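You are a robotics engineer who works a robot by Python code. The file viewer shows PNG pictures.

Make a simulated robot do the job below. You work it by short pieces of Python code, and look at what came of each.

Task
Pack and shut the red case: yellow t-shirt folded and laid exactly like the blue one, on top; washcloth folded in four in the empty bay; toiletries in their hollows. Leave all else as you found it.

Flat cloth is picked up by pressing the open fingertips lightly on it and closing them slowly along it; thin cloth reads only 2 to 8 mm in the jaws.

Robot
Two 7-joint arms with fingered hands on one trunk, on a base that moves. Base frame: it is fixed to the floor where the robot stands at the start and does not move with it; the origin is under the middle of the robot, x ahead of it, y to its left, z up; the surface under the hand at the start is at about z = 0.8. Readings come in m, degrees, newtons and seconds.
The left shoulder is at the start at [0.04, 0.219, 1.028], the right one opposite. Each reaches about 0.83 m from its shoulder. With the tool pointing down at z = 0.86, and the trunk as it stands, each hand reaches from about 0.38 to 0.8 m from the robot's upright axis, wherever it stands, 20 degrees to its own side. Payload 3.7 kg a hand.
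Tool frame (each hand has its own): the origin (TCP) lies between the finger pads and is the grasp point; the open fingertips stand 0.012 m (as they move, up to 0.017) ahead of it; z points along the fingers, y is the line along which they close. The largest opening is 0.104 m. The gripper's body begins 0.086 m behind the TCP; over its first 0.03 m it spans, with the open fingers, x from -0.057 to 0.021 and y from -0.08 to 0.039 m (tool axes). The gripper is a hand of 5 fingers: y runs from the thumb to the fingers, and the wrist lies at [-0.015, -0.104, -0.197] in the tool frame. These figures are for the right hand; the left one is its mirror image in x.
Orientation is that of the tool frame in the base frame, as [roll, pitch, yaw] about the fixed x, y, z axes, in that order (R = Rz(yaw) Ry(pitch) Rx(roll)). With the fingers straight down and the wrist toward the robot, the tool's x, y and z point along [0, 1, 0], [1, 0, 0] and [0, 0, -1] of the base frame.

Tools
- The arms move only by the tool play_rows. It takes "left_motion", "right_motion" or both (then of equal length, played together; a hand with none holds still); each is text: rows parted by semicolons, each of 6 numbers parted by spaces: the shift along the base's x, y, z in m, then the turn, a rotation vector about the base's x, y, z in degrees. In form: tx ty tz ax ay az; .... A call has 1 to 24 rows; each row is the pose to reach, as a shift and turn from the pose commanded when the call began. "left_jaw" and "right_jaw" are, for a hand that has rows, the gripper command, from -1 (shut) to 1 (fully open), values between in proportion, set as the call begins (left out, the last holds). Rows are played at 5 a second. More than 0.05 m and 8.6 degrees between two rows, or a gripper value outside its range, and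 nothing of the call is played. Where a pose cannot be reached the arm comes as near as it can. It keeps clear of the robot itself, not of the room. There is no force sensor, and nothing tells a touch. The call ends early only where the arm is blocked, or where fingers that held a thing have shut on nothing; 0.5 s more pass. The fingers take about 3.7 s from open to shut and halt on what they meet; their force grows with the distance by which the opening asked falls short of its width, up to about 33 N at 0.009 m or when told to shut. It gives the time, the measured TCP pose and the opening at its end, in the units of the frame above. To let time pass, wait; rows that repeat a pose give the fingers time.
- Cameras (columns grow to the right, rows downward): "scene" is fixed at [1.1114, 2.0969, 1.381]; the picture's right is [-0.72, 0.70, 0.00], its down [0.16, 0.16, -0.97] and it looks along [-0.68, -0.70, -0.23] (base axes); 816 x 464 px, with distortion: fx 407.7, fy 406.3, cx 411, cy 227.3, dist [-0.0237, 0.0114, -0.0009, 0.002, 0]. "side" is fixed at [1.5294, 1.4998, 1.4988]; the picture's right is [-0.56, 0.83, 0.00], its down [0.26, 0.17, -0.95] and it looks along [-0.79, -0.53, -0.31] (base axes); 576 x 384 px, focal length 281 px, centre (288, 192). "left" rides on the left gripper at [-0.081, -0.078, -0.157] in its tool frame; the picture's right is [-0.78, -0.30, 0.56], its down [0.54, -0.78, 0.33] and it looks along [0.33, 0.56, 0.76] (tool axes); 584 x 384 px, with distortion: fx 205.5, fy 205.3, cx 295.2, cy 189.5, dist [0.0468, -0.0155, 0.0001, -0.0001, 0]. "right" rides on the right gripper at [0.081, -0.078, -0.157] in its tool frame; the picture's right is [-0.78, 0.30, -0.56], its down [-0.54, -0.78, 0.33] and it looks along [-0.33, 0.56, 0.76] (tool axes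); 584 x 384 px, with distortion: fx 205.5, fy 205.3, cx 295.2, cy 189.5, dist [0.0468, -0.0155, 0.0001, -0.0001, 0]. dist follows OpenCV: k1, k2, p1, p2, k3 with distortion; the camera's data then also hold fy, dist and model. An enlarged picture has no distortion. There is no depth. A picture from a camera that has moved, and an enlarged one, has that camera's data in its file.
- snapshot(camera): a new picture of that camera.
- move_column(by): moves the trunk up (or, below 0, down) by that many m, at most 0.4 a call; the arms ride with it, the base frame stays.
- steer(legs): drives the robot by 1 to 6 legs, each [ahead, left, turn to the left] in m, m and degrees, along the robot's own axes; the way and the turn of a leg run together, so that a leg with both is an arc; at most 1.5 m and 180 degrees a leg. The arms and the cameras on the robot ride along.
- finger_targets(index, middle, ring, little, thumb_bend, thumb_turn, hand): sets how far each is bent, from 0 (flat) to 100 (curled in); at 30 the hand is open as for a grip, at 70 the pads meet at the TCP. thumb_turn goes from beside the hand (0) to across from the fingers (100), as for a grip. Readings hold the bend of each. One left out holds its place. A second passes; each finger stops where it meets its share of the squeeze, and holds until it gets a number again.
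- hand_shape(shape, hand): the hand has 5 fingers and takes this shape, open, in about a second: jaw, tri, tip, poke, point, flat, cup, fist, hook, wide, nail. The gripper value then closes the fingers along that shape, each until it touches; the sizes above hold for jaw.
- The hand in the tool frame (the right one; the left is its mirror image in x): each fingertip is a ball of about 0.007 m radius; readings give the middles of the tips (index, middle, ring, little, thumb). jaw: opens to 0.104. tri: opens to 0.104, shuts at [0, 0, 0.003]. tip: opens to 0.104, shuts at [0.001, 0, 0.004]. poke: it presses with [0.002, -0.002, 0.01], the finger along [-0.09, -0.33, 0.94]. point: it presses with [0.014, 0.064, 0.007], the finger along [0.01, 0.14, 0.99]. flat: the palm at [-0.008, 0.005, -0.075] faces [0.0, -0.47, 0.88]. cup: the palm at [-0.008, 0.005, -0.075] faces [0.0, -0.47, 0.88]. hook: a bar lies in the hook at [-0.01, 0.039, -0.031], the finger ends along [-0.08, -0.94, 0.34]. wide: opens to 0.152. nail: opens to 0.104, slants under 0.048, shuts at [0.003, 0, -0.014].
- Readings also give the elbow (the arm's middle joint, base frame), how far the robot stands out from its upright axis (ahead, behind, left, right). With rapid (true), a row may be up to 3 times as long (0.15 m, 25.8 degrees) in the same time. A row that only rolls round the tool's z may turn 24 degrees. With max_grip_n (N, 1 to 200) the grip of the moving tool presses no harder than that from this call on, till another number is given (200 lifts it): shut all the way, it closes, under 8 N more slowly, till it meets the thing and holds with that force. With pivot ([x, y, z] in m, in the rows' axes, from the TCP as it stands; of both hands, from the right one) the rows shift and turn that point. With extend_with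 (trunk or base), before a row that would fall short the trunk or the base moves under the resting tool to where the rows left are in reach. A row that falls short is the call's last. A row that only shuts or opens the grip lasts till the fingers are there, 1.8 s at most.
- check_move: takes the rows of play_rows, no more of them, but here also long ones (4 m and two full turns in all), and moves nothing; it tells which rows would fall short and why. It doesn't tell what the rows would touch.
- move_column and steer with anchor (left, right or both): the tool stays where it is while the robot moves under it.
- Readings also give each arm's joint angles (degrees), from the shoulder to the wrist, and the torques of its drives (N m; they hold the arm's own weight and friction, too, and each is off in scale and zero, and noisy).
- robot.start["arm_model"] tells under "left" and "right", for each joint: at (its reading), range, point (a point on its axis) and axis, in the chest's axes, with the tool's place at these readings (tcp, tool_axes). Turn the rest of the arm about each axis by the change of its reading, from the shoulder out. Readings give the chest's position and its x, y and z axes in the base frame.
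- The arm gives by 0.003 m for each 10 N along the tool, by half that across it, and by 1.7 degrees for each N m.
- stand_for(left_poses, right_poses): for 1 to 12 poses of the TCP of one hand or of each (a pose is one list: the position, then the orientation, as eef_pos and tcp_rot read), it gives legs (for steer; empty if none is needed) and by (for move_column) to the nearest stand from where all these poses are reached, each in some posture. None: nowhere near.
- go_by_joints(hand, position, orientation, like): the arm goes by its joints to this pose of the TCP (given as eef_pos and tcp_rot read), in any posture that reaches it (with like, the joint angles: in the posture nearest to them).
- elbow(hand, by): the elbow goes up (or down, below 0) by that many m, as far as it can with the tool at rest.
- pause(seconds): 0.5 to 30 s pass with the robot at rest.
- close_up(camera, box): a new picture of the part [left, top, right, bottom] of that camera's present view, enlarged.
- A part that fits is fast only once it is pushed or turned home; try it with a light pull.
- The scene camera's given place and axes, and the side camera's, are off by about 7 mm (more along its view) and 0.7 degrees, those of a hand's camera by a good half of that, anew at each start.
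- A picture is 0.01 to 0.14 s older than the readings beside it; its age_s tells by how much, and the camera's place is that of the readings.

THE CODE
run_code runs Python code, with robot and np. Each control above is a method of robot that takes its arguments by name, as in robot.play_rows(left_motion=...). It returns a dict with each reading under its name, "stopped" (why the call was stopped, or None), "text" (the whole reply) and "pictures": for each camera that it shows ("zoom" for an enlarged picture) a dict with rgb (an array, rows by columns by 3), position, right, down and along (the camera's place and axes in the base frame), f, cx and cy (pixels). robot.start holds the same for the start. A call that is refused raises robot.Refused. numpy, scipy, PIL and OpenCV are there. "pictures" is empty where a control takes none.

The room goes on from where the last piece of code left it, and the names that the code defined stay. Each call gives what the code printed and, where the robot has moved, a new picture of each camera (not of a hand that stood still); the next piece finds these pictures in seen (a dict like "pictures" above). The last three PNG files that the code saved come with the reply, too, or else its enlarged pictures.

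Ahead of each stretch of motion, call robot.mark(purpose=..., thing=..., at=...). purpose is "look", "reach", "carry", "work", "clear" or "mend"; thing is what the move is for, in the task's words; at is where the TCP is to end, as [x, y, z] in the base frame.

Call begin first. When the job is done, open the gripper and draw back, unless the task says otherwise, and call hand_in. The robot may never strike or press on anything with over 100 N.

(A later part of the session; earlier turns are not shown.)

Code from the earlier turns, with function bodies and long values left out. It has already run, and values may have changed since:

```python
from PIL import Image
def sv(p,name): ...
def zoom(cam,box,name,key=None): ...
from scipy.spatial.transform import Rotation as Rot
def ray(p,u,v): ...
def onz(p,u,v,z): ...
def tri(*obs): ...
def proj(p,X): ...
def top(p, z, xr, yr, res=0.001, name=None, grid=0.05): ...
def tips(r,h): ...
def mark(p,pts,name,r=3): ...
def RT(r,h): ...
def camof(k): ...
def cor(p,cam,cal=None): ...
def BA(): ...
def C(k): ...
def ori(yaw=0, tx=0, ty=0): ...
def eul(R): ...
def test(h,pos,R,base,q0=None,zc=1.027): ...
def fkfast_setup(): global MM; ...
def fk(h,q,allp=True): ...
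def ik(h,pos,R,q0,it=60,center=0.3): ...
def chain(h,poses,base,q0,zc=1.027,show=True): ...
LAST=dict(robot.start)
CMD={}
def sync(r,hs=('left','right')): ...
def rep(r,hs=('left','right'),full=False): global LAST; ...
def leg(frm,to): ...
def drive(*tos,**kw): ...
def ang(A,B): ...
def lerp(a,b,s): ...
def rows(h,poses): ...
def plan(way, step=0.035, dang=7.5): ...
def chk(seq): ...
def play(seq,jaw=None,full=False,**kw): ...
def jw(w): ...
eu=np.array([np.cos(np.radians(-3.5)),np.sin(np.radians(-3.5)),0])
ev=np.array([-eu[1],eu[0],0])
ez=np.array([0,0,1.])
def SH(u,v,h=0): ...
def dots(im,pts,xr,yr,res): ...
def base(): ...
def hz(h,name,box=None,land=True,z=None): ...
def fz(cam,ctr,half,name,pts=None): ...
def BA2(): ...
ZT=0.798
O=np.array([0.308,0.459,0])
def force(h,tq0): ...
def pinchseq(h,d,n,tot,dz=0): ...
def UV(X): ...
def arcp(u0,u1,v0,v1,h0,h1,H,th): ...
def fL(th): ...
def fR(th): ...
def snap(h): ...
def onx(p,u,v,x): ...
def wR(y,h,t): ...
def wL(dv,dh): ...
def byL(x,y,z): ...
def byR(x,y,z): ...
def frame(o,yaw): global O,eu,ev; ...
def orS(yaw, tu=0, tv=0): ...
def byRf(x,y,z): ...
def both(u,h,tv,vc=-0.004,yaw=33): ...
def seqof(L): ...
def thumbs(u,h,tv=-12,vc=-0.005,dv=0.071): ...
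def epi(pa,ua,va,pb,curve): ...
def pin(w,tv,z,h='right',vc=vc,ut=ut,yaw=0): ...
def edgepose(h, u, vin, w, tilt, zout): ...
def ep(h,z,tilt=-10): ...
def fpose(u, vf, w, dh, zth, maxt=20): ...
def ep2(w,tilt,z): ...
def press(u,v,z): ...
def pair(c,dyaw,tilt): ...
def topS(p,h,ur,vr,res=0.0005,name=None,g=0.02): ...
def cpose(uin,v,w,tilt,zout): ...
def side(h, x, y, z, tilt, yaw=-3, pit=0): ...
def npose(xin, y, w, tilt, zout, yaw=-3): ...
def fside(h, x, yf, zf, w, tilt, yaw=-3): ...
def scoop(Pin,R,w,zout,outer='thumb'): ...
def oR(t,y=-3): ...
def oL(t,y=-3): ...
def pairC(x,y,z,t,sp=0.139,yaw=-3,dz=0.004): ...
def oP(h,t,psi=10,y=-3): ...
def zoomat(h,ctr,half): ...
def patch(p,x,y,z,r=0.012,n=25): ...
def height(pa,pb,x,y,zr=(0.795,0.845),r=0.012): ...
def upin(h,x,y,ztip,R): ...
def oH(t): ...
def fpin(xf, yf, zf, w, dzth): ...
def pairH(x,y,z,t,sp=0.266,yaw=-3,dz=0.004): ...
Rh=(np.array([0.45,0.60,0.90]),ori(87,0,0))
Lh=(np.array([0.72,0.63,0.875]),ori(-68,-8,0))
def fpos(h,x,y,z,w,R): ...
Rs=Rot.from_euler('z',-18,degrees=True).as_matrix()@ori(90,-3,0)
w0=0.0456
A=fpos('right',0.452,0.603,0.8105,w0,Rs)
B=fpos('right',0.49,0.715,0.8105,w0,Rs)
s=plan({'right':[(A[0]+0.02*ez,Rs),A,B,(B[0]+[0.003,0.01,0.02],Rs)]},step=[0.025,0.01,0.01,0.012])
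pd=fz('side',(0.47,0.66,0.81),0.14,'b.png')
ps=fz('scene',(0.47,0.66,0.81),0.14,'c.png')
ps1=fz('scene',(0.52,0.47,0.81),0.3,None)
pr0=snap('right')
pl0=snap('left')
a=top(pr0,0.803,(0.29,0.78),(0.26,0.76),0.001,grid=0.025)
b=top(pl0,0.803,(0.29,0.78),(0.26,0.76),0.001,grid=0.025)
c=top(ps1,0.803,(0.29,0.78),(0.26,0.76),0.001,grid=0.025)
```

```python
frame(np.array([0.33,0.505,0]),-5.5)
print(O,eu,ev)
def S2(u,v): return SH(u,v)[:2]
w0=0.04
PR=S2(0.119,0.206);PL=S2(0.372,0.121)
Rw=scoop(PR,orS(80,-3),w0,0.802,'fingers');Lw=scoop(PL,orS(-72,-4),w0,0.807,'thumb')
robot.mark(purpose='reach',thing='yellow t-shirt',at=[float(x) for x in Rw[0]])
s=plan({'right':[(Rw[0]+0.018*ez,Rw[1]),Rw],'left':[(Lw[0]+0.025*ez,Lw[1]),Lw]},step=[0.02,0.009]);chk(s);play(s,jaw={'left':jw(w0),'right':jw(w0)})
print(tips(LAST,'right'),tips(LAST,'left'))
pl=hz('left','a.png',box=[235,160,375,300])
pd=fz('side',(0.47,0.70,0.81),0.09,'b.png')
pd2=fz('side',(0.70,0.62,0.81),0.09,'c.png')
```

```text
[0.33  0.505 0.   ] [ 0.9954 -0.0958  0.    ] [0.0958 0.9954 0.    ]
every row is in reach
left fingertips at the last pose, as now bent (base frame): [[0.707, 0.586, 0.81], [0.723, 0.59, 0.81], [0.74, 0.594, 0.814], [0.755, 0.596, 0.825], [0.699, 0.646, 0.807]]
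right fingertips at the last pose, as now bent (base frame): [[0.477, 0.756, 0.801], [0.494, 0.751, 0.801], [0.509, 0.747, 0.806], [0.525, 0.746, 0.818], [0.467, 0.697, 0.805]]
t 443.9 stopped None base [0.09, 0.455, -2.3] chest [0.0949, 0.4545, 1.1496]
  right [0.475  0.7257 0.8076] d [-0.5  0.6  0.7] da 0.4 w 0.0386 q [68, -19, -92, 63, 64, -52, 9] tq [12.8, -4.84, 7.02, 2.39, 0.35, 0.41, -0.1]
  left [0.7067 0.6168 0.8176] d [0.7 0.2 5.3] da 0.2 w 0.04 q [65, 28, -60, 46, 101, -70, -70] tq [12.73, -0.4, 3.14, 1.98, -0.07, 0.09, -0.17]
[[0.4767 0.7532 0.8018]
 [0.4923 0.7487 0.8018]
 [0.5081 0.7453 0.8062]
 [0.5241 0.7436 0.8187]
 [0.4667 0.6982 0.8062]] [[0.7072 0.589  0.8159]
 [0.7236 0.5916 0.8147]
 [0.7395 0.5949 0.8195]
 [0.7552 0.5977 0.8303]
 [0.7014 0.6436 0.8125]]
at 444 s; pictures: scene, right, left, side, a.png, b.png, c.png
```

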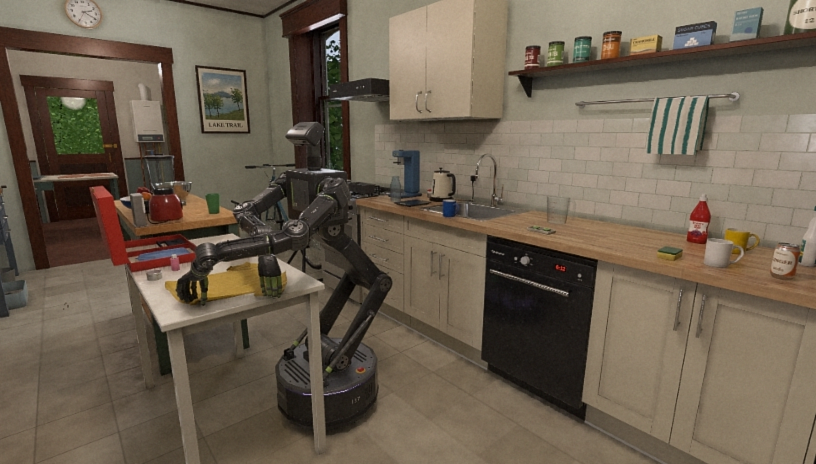

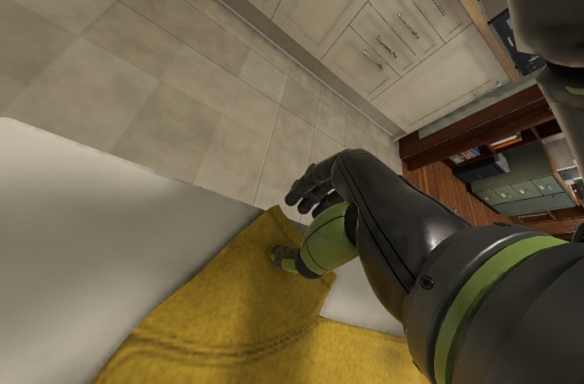

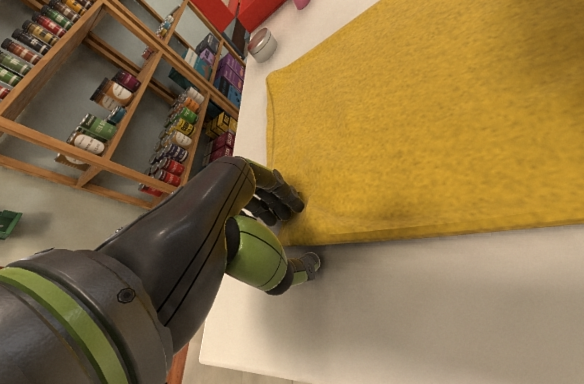

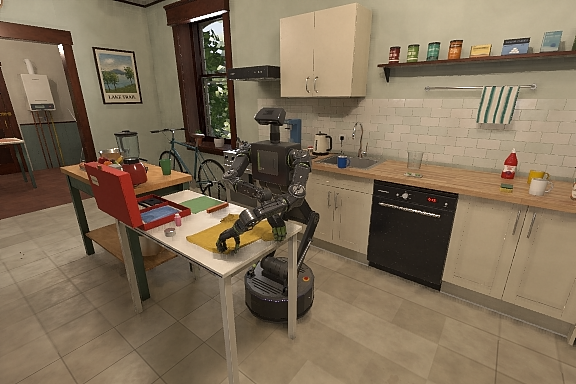

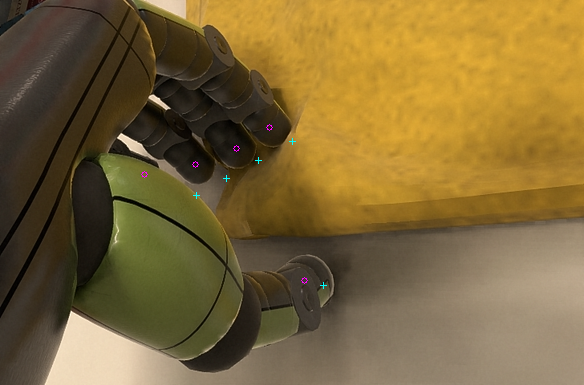

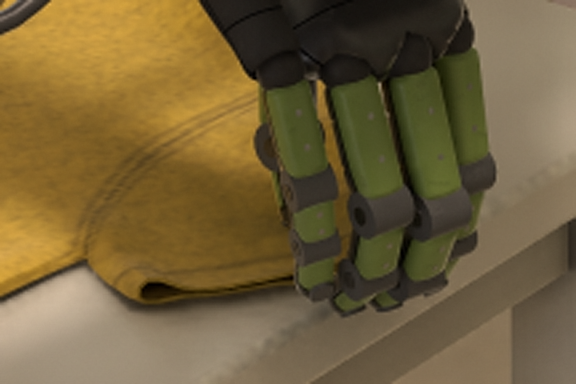

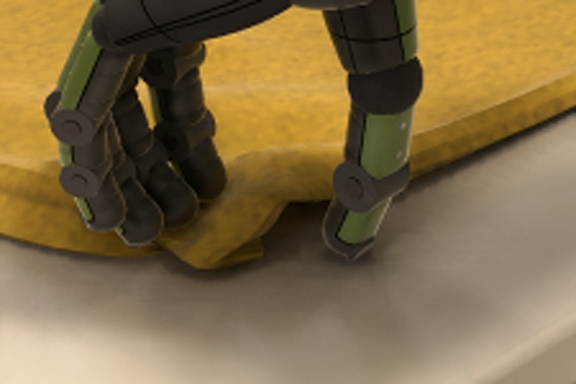

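```python
n=7
s={'right':[scoop(PR,orS(80,-3-10*min(1,k/n)),max(0,w0-0.0056*(k+0.3)),0.8,'fingers') for k in range(n+3)],
   'left':[scoop(PL,orS(-72,-4-10*min(1,k/n)),max(0,w0-0.0056*(k+0.3)),0.8095,'thumb') for k in range(n+3)]}
play(s,jaw={'right':-1,'left':-1})
print(UV(CMD['right'][0]),UV(CMD['left'][0]))
def arcL(th,vf=0.091):
    c,s_=np.cos(np.radians(th)),np.sin(np.radians(th));t=-13+40*th/180
    return {'right':(SH(0.120,vf+0.122*c,0.012+0.098*s_),orS(80,t)),'left':(SH(0.372,vf+0.036*c,0.02+0.032*s_),orS(-72,t*0.9))}
robot.mark(purpose='work',thing='yellow t-shirt',at=[float(x) for x in arcL(180)['right'][0]])
s=seqof([arcL(th) for th in np.arange(8,97,8)]);chk(s);play(s,full=True)
pd=fz('side',(0.54,0.55,0.83),0.28,'b.png');ps=fz('scene',(0.54,0.55,0.83),0.28,'c.png')
```

```text
t 446.5 stopped None base [0.09, 0.455, -2.3] chest [0.096, 0.4575, 1.1494]
  right [0.4715 0.717  0.8121] d [ 1.3 10.8  7.1] da 1.9 w 0.0078 q [71, -23, -92, 60, 67, -60, 7] tq [6.51, 1.53, -0.79, 1.17, 1.39, -4.89, -0.37]
  left [0.7115 0.5986 0.8188] d [1.1 1.1 4.2] da 0.2 w 0.0 q [63, 24, -54, 38, 107, -72, -78] tq [12.4, -0.24, 2.95, 2.79, -0.1, 0.49, -0.18]
!! clock: 446.5
left_eef_pos: [0.7115, 0.5986, 0.8188]
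left_tcp_rot: [166.5, 4.1, 12.0]
left_width: 0.0
left_shape: jaw
left_bend: [68.0, 71.0, 72.0, 72.0, 69.0, 100.0]
left_fingertips: [[-0.0075, 0.0044, 0.0051], [0.0101, 0.0018, 0.0033], [0.0279, 0.0003, 0.0015], [0.0418, 0.0016, -0.0117], [-0.0002, -0.0096, 0.0027]]
left_joint angles: [63.3, 24.4, -54.2, 37.5, 107.1, -72.4, -77.6]
left_joint torques: [12.4, -0.24, 2.95, 2.79, -0.1, 0.49, -0.18]
left_elbow: [0.4161, 0.775, 1.028]
right_eef_pos: [
[0.1203 0.2137 0.007 ] [0.3698 0.1285 0.0166]
every row is in reach
left fingertips at the last pose, as now bent (base frame): [[0.703, 0.552, 0.844], [0.719, 0.557, 0.847], [0.736, 0.563, 0.85], [0.75, 0.562, 0.863], [0.706, 0.566, 0.848]]
right fingertips at the last pose, as now bent (base frame): [[0.453, 0.592, 0.904], [0.474, 0.594, 0.907], [0.487, 0.575, 0.908], [0.501, 0.572, 0.92], [0.464, 0.594, 0.921]]
t 447.8 stopped stopped in row 1 (right hand): the held thing left the tool; the commanded pose is now the measured one base [0.0899, 0.4548, -2.3] chest [0.0966, 0.4554, 1.1502]
  left [0.7127 0.5971 0.8204] d [  4.1  40.9 -29.4] da 18.4 w 0.0 q [64, 25, -56, 40, 105, -72, -75] tq [17.05, -0.48, 5.17, 3.86, 0.76, 0.26, 0.01]
    bend [68.0, 71.0, 72.0, 72.0, 69.0, 100.0] tips [[-0.0075, 0.0044, 0.0051], [0.0101, 0.0018, 0.0033], [0.0279, 0.0003, 0.0015], [0.0418, 0.0016, -0.0117], [-0.0002, -0.0096, 0.0027]] elbow [0.416, 0.7769, 1.031]
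  right [0.4701 0.7062 0.819 ] d [ 13.2 134.8 -88.5] da 20.0 w 0.0 q [72, -21, -93, 63, 67, -61, 10] tq [12.78, -3.4, 6.9, 2.42, 0.25, 0.36, -0.08]
    bend [63.0, 65.0, 70.0, 70.0, 72.0, 100.0] tips [[0.0079, 0.0111, 0.0058], [-0.0117, 0.0142, 0.0038], [-0.0281, 0.0068, 0.0012], [-0.0431, 0.0071, -0.0113], [-0.0012, 0.017, -0.0038]] elbow [0.4042, 0.3531, 1.062]
!! clock: 447.8
left_eef_pos: [0.7127, 0.5971, 0.8204]
left_tcp_rot: [169.6, 3.3, 12.3]
left_width: 0.0
left_shape: jaw
left_bend: [68.0, 71.0, 72.0, 72.0, 69.0, 100.0]
left_fingertips: [[-0.0075, 0.0044, 0.0051], [0.0101, 0.0018, 0.0033], [0.0279, 0.0003, 0.0015], [0.0418, 0.0016, -0.0117], [-0.0002, -0.0096, 0.0027]]
left_joint angles: [64.0, 24.8, -55.9, 39.9, 104.7, -71.5, -74.6]
left_joint torques: [17.05, -0.48, 5.17, 3.86, 0.76, 0.26, 0.01]
left_elbow: [0.416, 0.7769, 1.031]
right_eef_pos: [
at 449 s; pictures: scene, right, left, side, b.png, c.png
```

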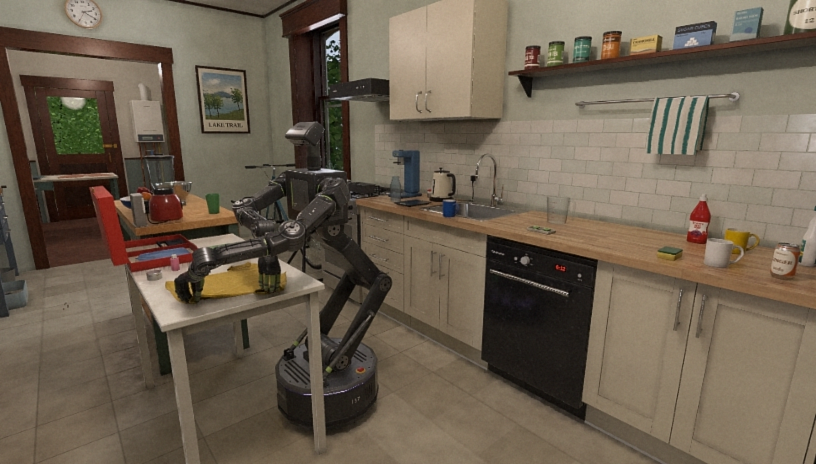

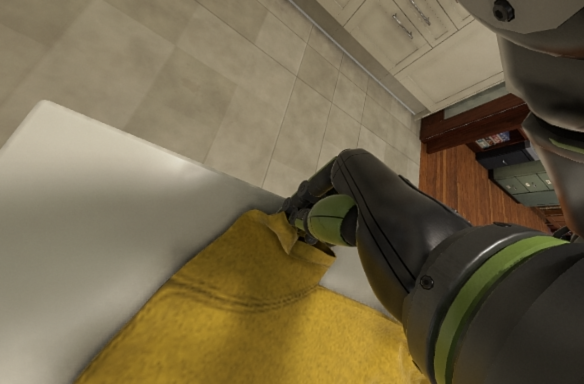

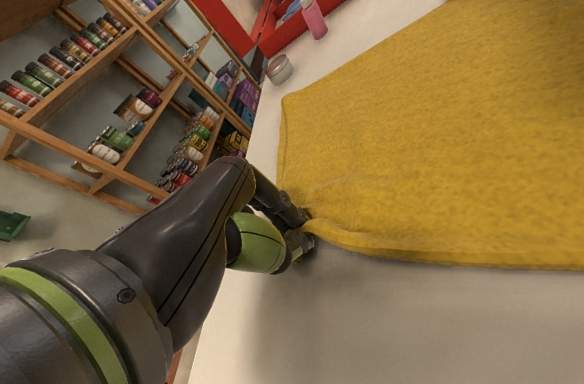

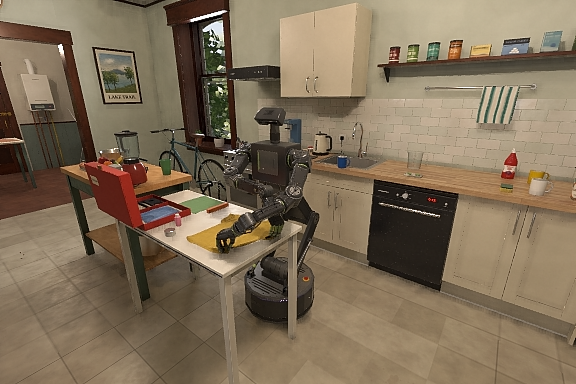

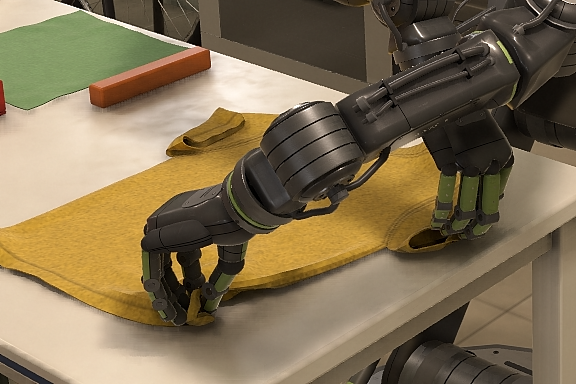

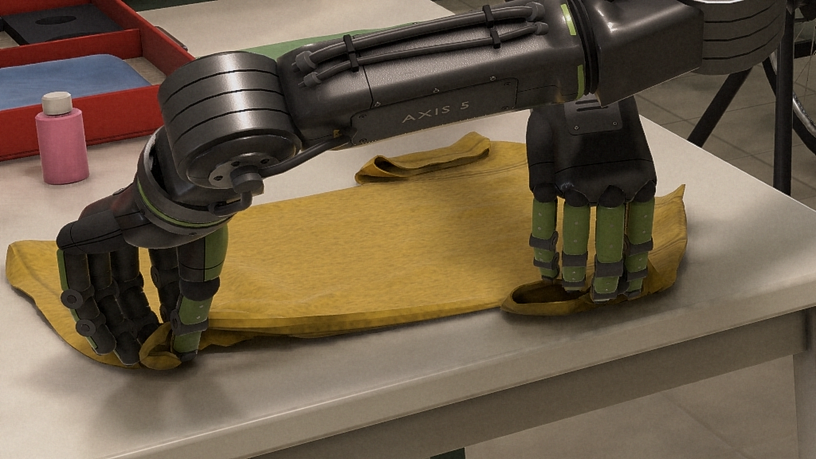

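```python
sync(LAST)
pr=hz('right','a.png',box=[220,170,360,290],land=False)
pd=fz('side',(0.47,0.70,0.81),0.08,'b.png');ps=fz('scene',(0.47,0.70,0.81),0.08,'c.png')
```

```text
at 451 s; pictures: a.png, b.png, c.png
```

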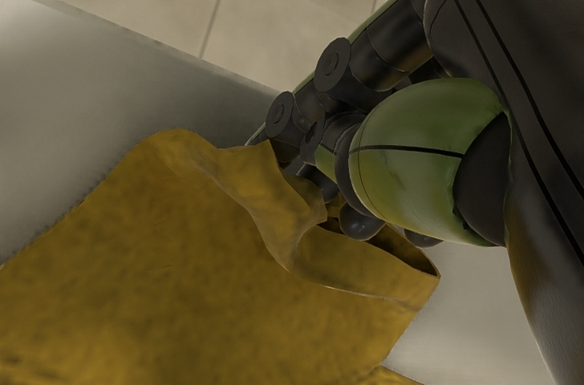

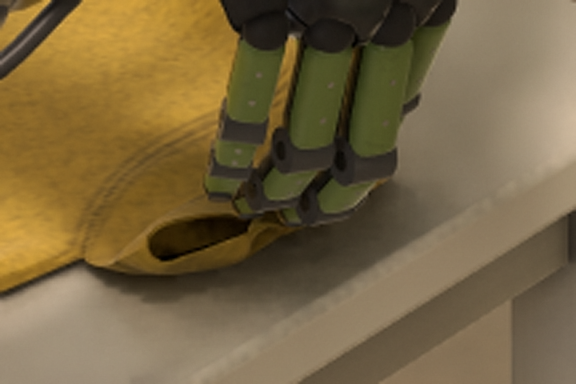

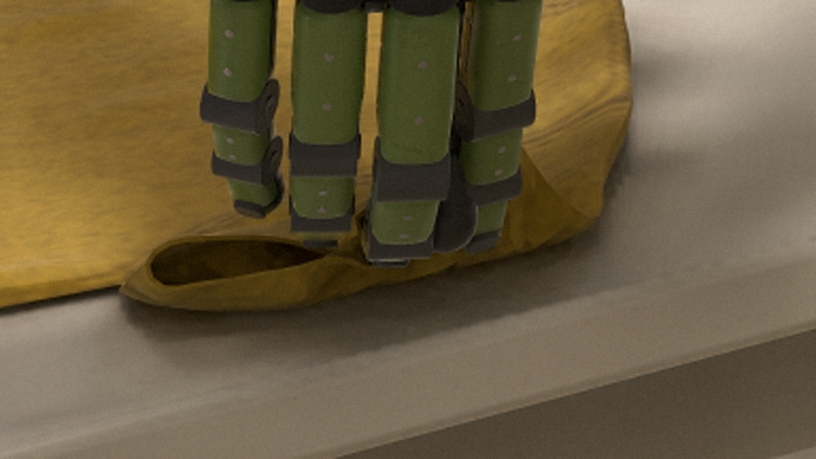

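```python
s=seqof([arcL(th) for th in np.arange(14,47,8)]);play(s,full=True)
pr=hz('right','a.png',box=[180,150,380,330],land=False)
pd=fz('side',(0.54,0.6,0.83),0.24,'b.png')
```

```text
t 454.8 stopped None base [0.09, 0.4549, -2.3] chest [0.0968, 0.4539, 1.1501]
  left [0.7112 0.5838 0.8417] d [-0.2 -1.   0.7] da 0.2 w 0.0 q [67, 26, -61, 49, 97, -70, -63] tq [17.54, -0.15, 5.78, 2.91, 0.54, 0.29, 0.01]
    bend [68.0, 71.0, 72.0, 72.0, 69.0, 100.0] tips [[-0.0075, 0.0044, 0.0051], [0.0101, 0.0018, 0.0033], [0.0279, 0.0003, 0.0015], [0.0418, 0.0016, -0.0117], [-0.0002, -0.0096, 0.0027]] elbow [0.4209, 0.782, 1.046]
  right [0.4666 0.6674 0.8807] d [ 0.3 -1.   0.2] da 0.3 w 0.0 q [75, -7, -87, 86, 65, -61, 17] tq [14.02, -2.78, 7.86, 1.28, 0.16, 0.39, -0.12]
    bend [71.0, 69.0, 71.0, 71.0, 70.0, 100.0] tips [[0.0077, 0.0037, 0.003], [-0.0121, 0.0057, 0.0059], [-0.0276, 0.0033, 0.0011], [-0.0425, 0.006, -0.0126], [-0.0014, 0.0111, -0.0008]] elbow [0.429, 0.2791, 1.072]
at 456 s; pictures: scene, right, left, side, a.png, b.png
```

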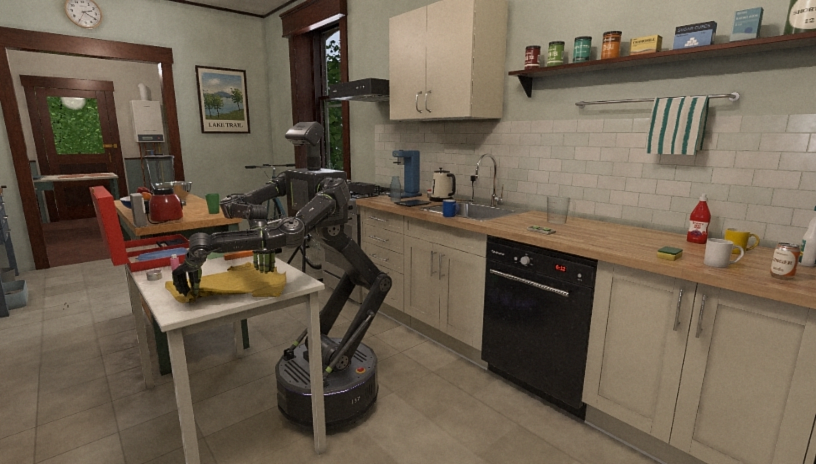

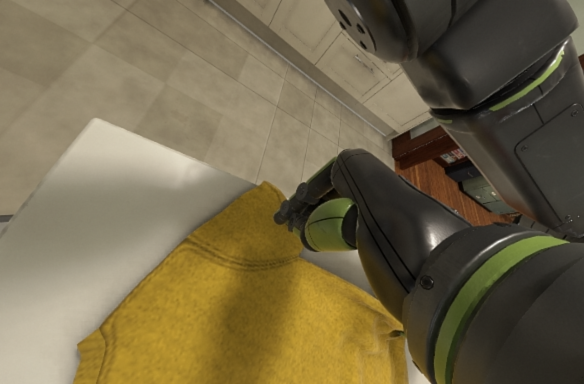

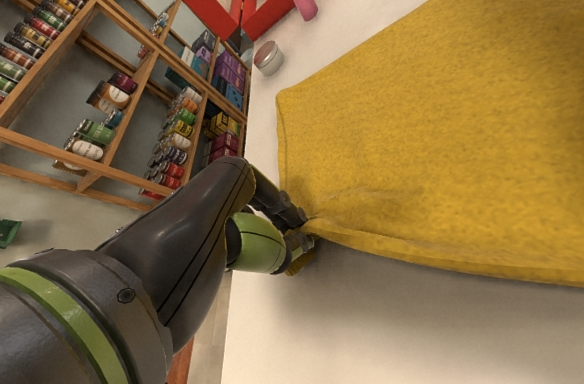

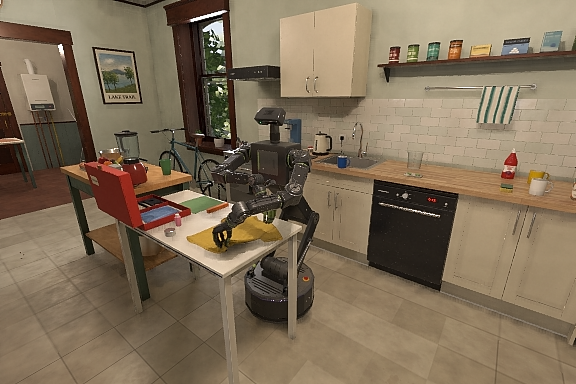

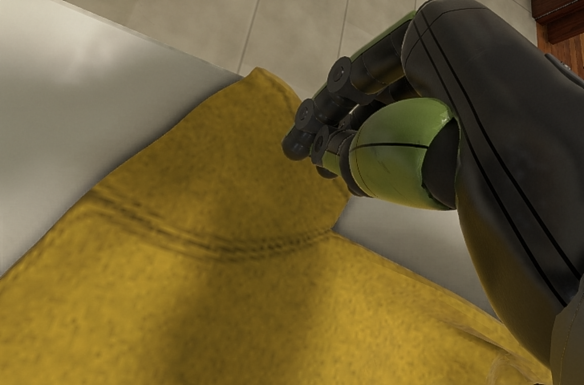

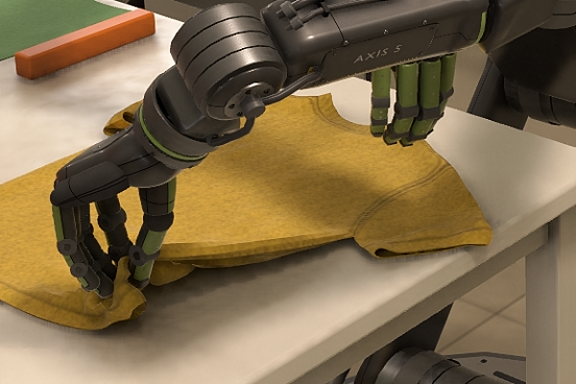

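```python
w0=0.036;PR=S2(0.126,0.186)
Rw=scoop(PR,orS(76,-2),w0,0.8015,'fingers')
robot.mark(purpose='mend',thing='yellow t-shirt',at=[float(x) for x in Rw[0]])
a=CMD['right'];Hh=(Rw[0]+0.016*ez,Rw[1])
s={'right':[lerp(a,Hh,(k+1)/7) for k in range(7)]+[lerp(Hh,Rw,0.5),Rw]};play(s,jaw={'right':jw(w0)})
print(tips(LAST,'right'))
pr=hz('right','a.png',box=[220,160,360,290])
pd=fz('side',(0.47,0.70,0.81),0.08,'b.png')
```

```text
t 458.4 stopped None base [0.09, 0.4549, -2.3] chest [0.0963, 0.454, 1.1503]
  right [0.4819 0.7023 0.8092] d [0.2 0.3 3.3] da 0.6 w 0.0348 q [68, -14, -92, 72, 58, -52, 17] tq [10.0, -2.89, 5.31, 2.11, 0.22, -0.01, -0.14]
[[0.484  0.7269 0.8036]
 [0.4999 0.7222 0.8052]
 [0.5162 0.716  0.809 ]
 [0.5311 0.7154 0.8217]
 [0.4734 0.6771 0.8064]]
at 458 s; pictures: scene, right, side, a.png, b.png
```

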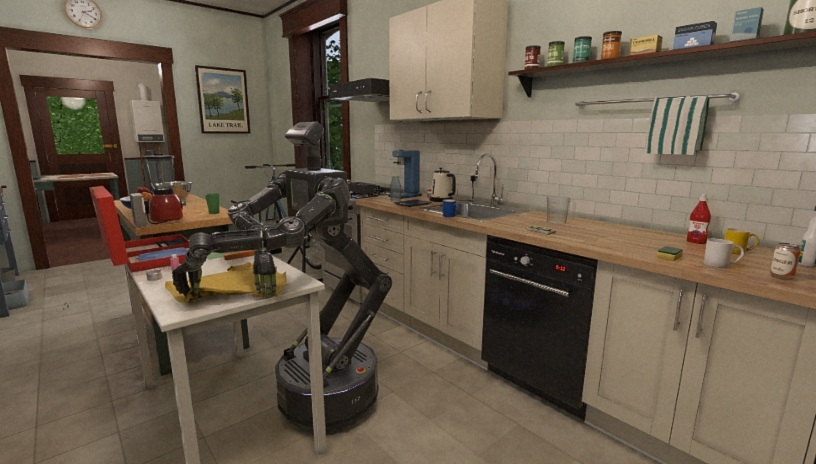

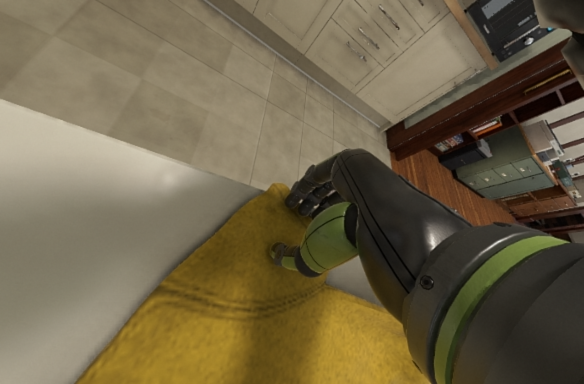

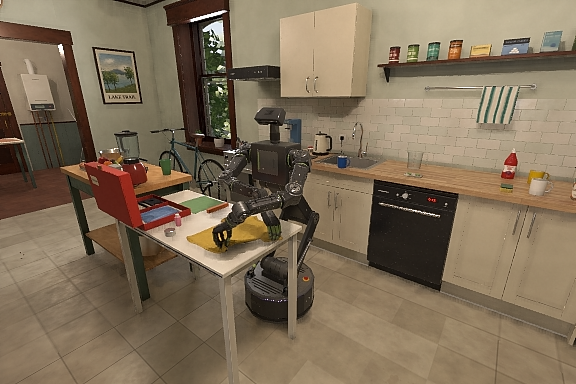

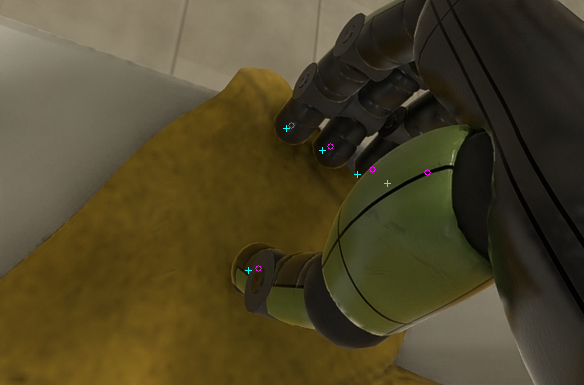

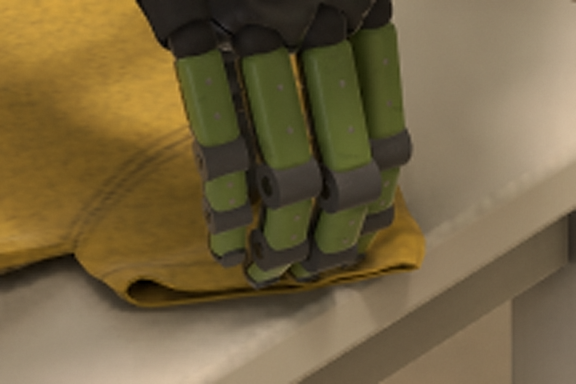

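```python
n=6
s={'right':[scoop(PR,orS(76,-2-4*min(1,k/n)),max(0,w0-0.0056*(k+0.3)),0.802,'fingers') for k in range(n+3)]}
play(s,jaw={'right':-1})
def arcL(th,vf=0.091,thL=None):
    thL=th if thL is None else thL
    c,s_=np.cos(np.radians(th)),np.sin(np.radians(th));t=-8+35*th/180
    cl,sl=np.cos(np.radians(thL)),np.sin(np.radians(thL));tl=(-13+40*thL/180)*0.9
    return {'right':(SH(0.127,vf+0.103*c,0.012+0.086*s_),orS(77,t)),'left':(SH(0.372,vf+0.036*cl,0.02+0.032*sl),orS(-72,tl))}
robot.mark(purpose='work',thing='yellow t-shirt',at=[float(x) for x in arcL(180)['right'][0]])
s=seqof([arcL(th,thL=max(46,th)) for th in np.arange(6,100,9)]);play(s,full=True)
pd=fz('side',(0.54,0.55,0.83),0.28,'b.png');ps=fz('scene',(0.54,0.55,0.83),0.28,'c.png')
```

```text
t 462.2 stopped None base [0.09, 0.455, -2.3] chest [0.0963, 0.4543, 1.1502]
  right [0.4759 0.6869 0.8103] d [0.2 1.7 4.1] da 0.2 w 0.0 q [70, -13, -93, 74, 60, -56, 18] tq [10.26, -2.2, 4.82, 1.28, 0.36, -0.46, -0.22]
t 465.0 stopped None base [0.09, 0.455, -2.3] chest [0.0967, 0.4534, 1.1501]
  left [0.7081 0.5563 0.8496] d [-0.5  0.1 -0.2] da 0.2 w 0.0 q [71, 23, -67, 54, 88, -71, -52] tq [18.14, -1.73, 6.73, 2.99, 0.56, 0.38, -0.07]
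    bend [69.0, 71.0, 72.0, 72.0, 69.0, 100.0] tips [[-0.0075, 0.0044, 0.0051], [0.0101, 0.0018, 0.0033], [0.0279, 0.0003, 0.0015], [0.0418, 0.0016, -0.0117], [-0.0002, -0.0096, 0.0027]] elbow [0.432, 0.7641, 1.0598]
  right [0.4641 0.5715 0.8965] d [-0.  -1.2  1. ] da 0.2 w 0.0 q [71, 18, -84, 110, 58, -50, 22] tq [13.29, -1.49, 7.48, 2.57, 0.18, 0.6, -0.08]
    bend [67.0, 71.0, 72.0, 72.0, 70.0, 100.0] tips [[0.0077, 0.0053, 0.0051], [-0.0103, 0.0056, 0.0041], [-0.0287, -0.0008, 0.0008], [-0.0431, 0.0006, -0.0132], [0.0003, -0.0049, 0.0035]] elbow [0.412, 0.1421, 1.0499]
at 465 s; pictures: scene, right, left, side, b.png, c.png
```

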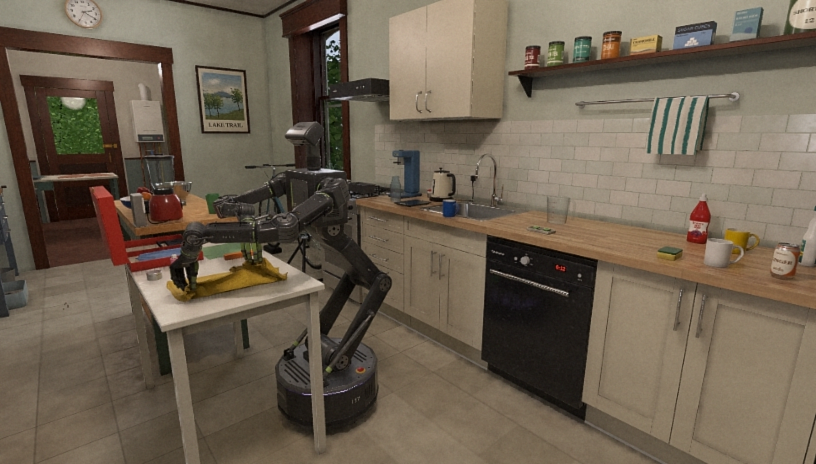

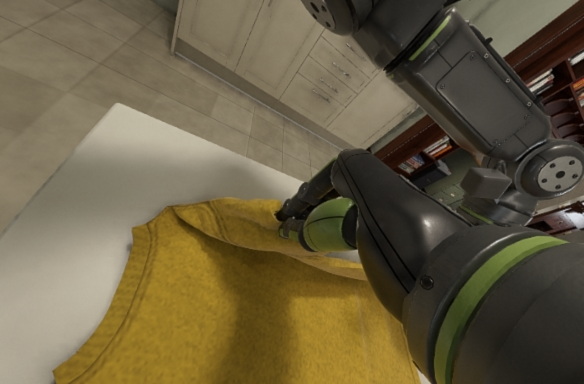

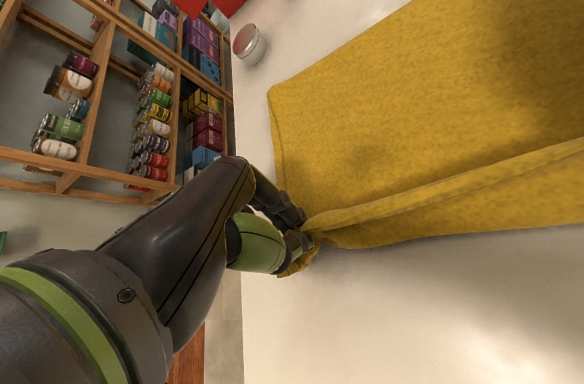

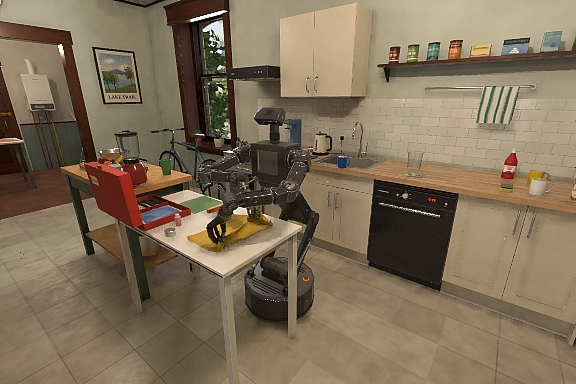

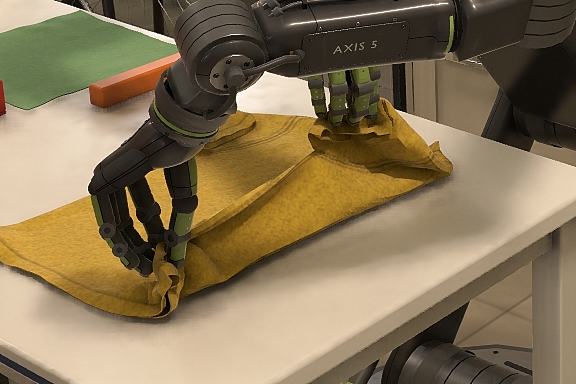

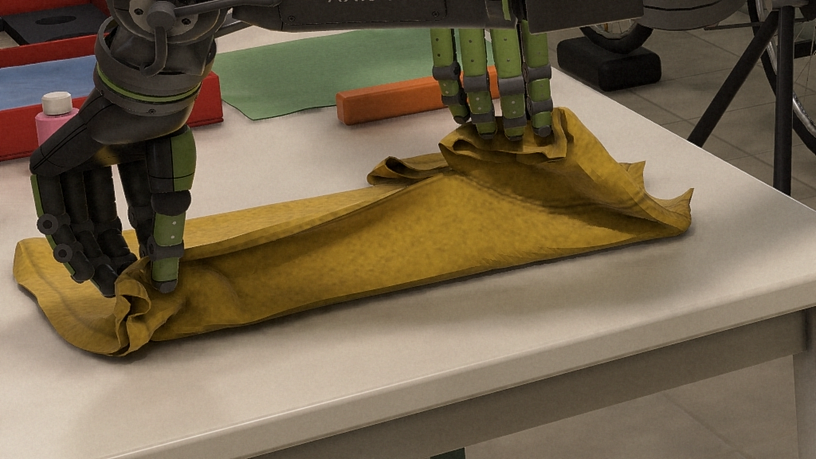

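```python
s=seqof([arcL(th) for th in list(np.arange(105,172,9))+[173]]);chk(s);play(s)
pd=fz('side',(0.54,0.52,0.81),0.28,'b.png');ps=fz('scene',(0.54,0.52,0.81),0.28,'c.png')
pr0=snap('right');pl0=snap('left')
a=topS(pd,0.005,(-0.03,0.46),(-0.2,0.16),0.001,g=0.02);b=topS(pl0,0.005,(-0.03,0.46),(-0.2,0.16),0.001,g=0.02);c=topS(pr0,0.005,(-0.03,0.46),(-0.2,0.16),0.001,g=0.02)
Image.fromarray(np.hstack([a,b,c])).save('a.png')
```

```text
every row is in reach
left fingertips at the last pose, as now bent (base frame): [[0.699, 0.521, 0.815], [0.715, 0.525, 0.82], [0.732, 0.529, 0.825], [0.746, 0.525, 0.838], [0.702, 0.534, 0.823]]
right fingertips at the last pose, as now bent (base frame): [[0.449, 0.49, 0.82], [0.466, 0.484, 0.818], [0.481, 0.472, 0.817], [0.496, 0.464, 0.828], [0.453, 0.478, 0.815]]
t 468.2 stopped None base [0.09, 0.4549, -2.3] chest [0.0965, 0.452, 1.1499]
  left [0.705  0.5226 0.8225] d [-0.6 -1.8  0.6] da 0.1 w 0.0 q [73, 13, -76, 51, 76, -72, -42] tq [17.8, -1.93, 5.98, 2.56, 0.13, 0.39, -0.03]
  right [0.4547 0.481  0.8209] d [-0.6 -0.6  0.4] da 0.2 w 0.0 q [57, 41, -90, 114, 64, -19, -1] tq [10.02, 0.88, 7.21, 3.7, 0.32, 0.73, -0.06]
at 468 s; pictures: scene, right, left, side, b.png, c.png, a.png
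```

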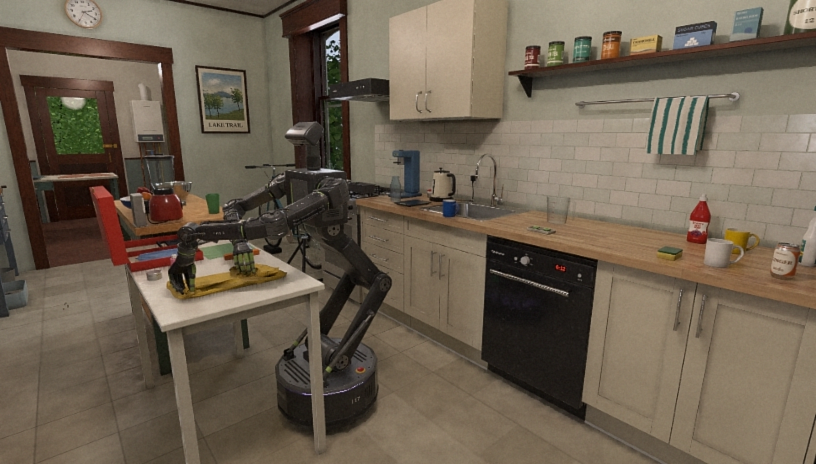

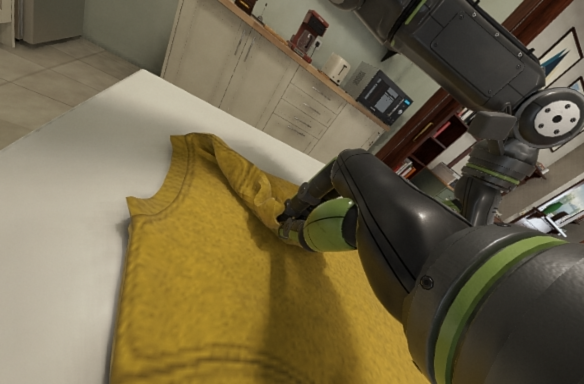

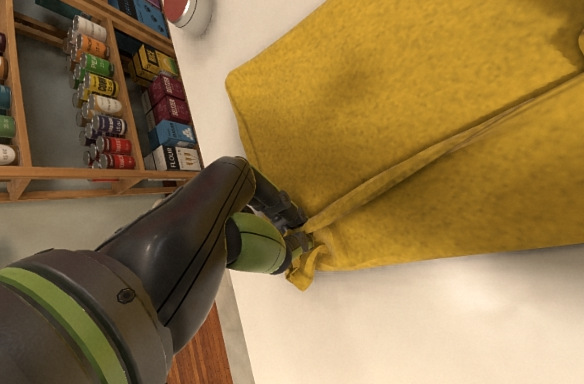

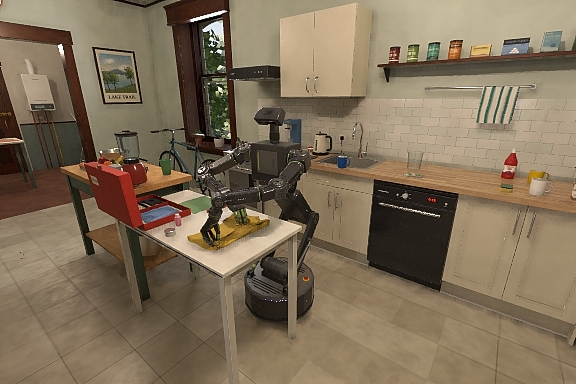

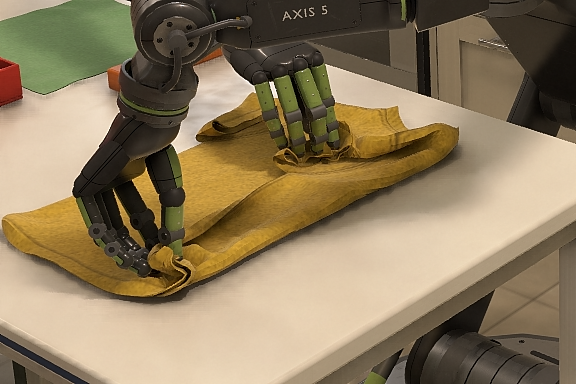

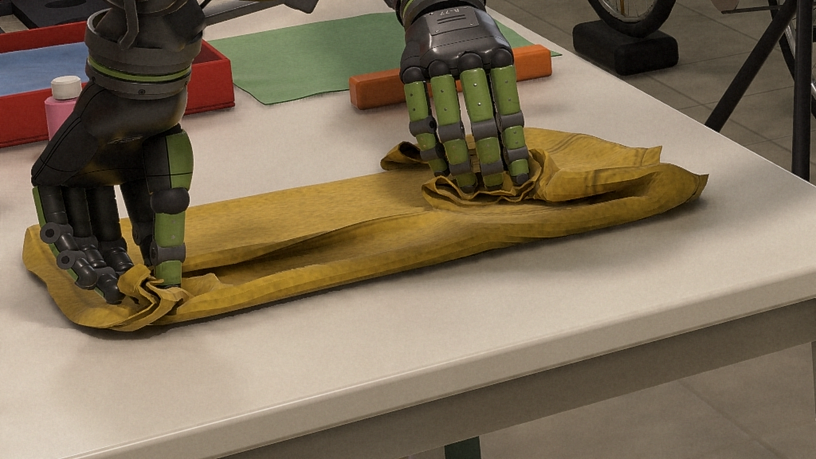

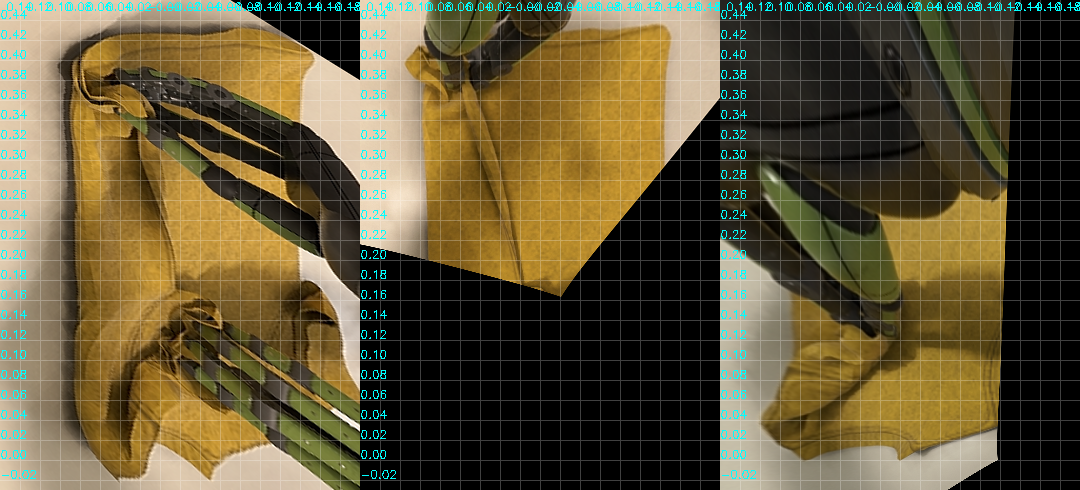

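```python
pd=fz('side',(0.38,0.53,0.81),0.11,'b.png');ps=fz('scene',(0.38,0.53,0.81),0.11,'c.png')
pr=hz('right','a.png',box=[100,110,330,270],land=False)
```

```text
at 468 s; pictures: b.png, c.png, a.png
```

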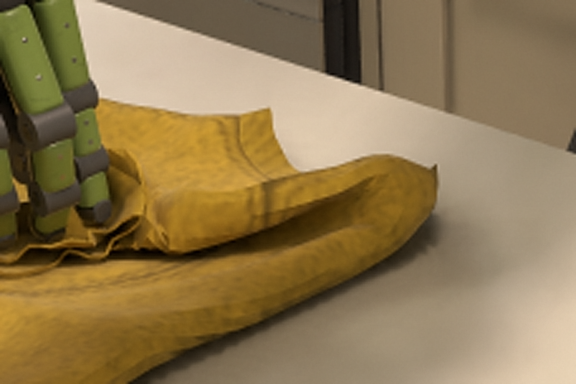

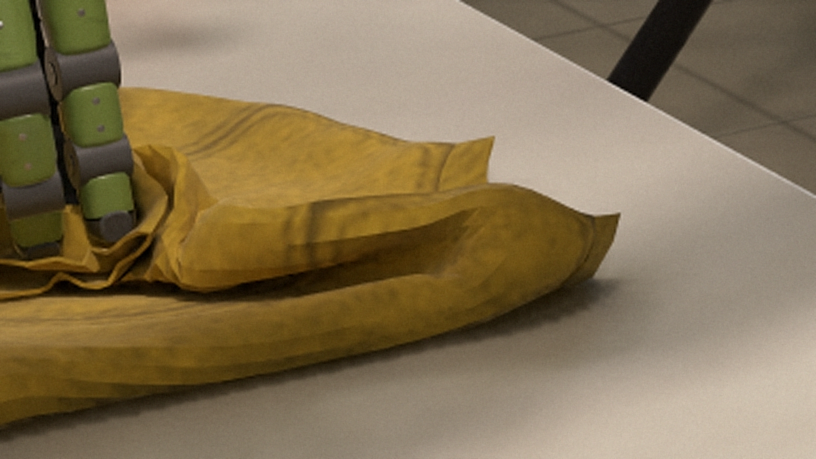

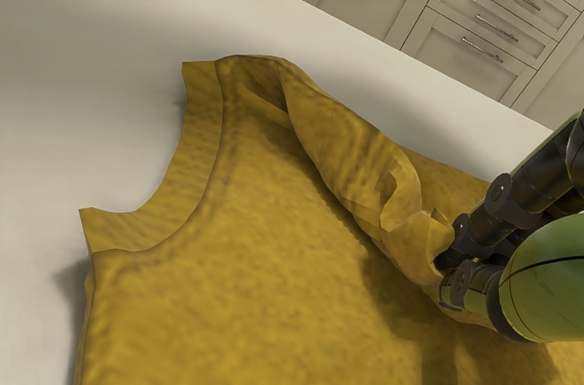

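```python
for nm,a,b in [('tipR',(270,108),(494,137)),('tipL',(437,165),(620,212)),('armtop',(262,183),(303,203)),('armlow',(250,232),(290,272)),('ridge2',(170,252),(190,290)),('shfold',(385,155),(495,184)),('foldedge',(300,305),(330,365))]:
    X,res=tri((pd,*a),(ps,*b));print(nm,UV(X).round(3),res)
print(UV(LAST['right_eef_pos']),UV(LAST['left_eef_pos']))
pl0=snap('left')
for u,v in [(226,72),(583,248),(340,268)]: print(UV(onz(pl0,u,v,0.803)).round(3))
```

```text
tipR [ 0.002 -0.026  0.019] [0.0002, 0.0002]
tipL [0.002 0.065 0.02 ] [0.0006, 0.0006]
armtop [0.086 0.054 0.038] [0.0002, 0.0002]
armlow [0.089 0.051 0.018] [0.0003, 0.0003]
ridge2 [0.109 0.028 0.011] [0.0001, 0.0001]
shfold [0.04  0.074 0.039] [0.0001, 0.0001]
foldedge [ 0.09   0.076 -0.002] [0.001, 0.001]
[ 0.1264 -0.0119  0.0229] [0.3716 0.0535 0.0245]
[ 0.428 -0.153  0.005]
[0.201 0.095 0.005]
[0.35  0.096 0.005]
at 468 s; pictures: none, as the robot has not moved
```

```python
def tpos(P_,z,w,R,tip):
    i=np.array([0,(w+0.0145)/2*(1 if tip=='fingers' else -1),0.0035]);return (np.array([P_[0],P_[1],z])-R@i,R)
robot.mark(purpose='clear',thing='yellow t-shirt',at=[float(x) for x in SH(0.11,-0.1,0.07)])
n=6;w0=0.036
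s={'right':[],'left':[]}
for k in range(n):
    f_=(k+1)/n;w=min(w0,0.0056*(k+0.5))
    s['right'].append(tpos(S2(0.127,-0.004),ZT+0.024-0.009*f_,w,orS(77+8*f_,26-28*f_),'fingers'))
    s['left'].append(tpos(S2(0.374+0.008*f_,0.064),ZT+0.026-0.004*f_,w,orS(-72-6*f_,22-20*f_),'thumb'))
for k in range(7):
    f_=(k+1)/7
    s['right'].append(tpos(S2(0.127-0.014*f_,-0.004-0.065*f_),ZT+0.0145,w0,orS(85,-2),'fingers'))
    s['left'].append(tpos(S2(0.382+0.016*f_,0.064-0.055*f_),ZT+0.0215,w0,orS(-78,2),'thumb'))
for h in s:
    p_,R_=s[h][-1];s[h]+=[(p_+0.02*ez-0.005*ev,R_),(p_+0.045*ez-0.01*ev,R_),(p_+0.07*ez-0.01*ev,R_)]
chk(s);play(s,jaw={'left':jw(w0),'right':jw(w0)})
pd=fz('side',(0.54,0.52,0.81),0.28,'b.png');ps=fz('scene',(0.54,0.52,0.81),0.28,'c.png')
pr0=snap('right');pl0=snap('left')
a=topS(pd,0.005,(-0.03,0.46),(-0.24,0.14),0.001,g=0.04);b=topS(pl0,0.005,(-0.03,0.46),(-0.24,0.14),0.001,g=0.04);c=topS(pr0,0.005,(-0.03,0.46),(-0.24,0.14),0.001,g=0.04)
Image.fromarray(np.hstack([a,b,c])).save('a.png')
```

```text
every row is in reach
left fingertips at the last pose, as now bent (base frame): [[0.722, 0.435, 0.887], [0.738, 0.439, 0.89], [0.756, 0.443, 0.892], [0.77, 0.442, 0.905], [0.726, 0.45, 0.89]]
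right fingertips at the last pose, as now bent (base frame): [[0.423, 0.396, 0.882], [0.44, 0.392, 0.883], [0.457, 0.384, 0.886], [0.472, 0.384, 0.899], [0.429, 0.385, 0.883]]
t 472.6 stopped None base [0.09, 0.4549, -2.3] chest [0.0966, 0.4517, 1.1506]
  right [0.4298 0.3903 0.8878] d [-0.5 -0.5  0.9] da 0.3 w 0.0375 q [79, 46, -91, 127, 79, -52, -1] tq [10.62, 0.06, 7.47, 1.16, 0.35, 0.58, -0.11]
  left [0.7282 0.4401 0.8917] d [-0.7 -0.6 -0.4] da 0.2 w 0.0362 q [80, 2, -68, 26, 96, -72, -64] tq [18.68, -2.24, 4.48, 2.83, 0.67, 0.36, -0.03]
at 473 s; pictures: scene, right, left, side, b.png, c.png, a.png
```

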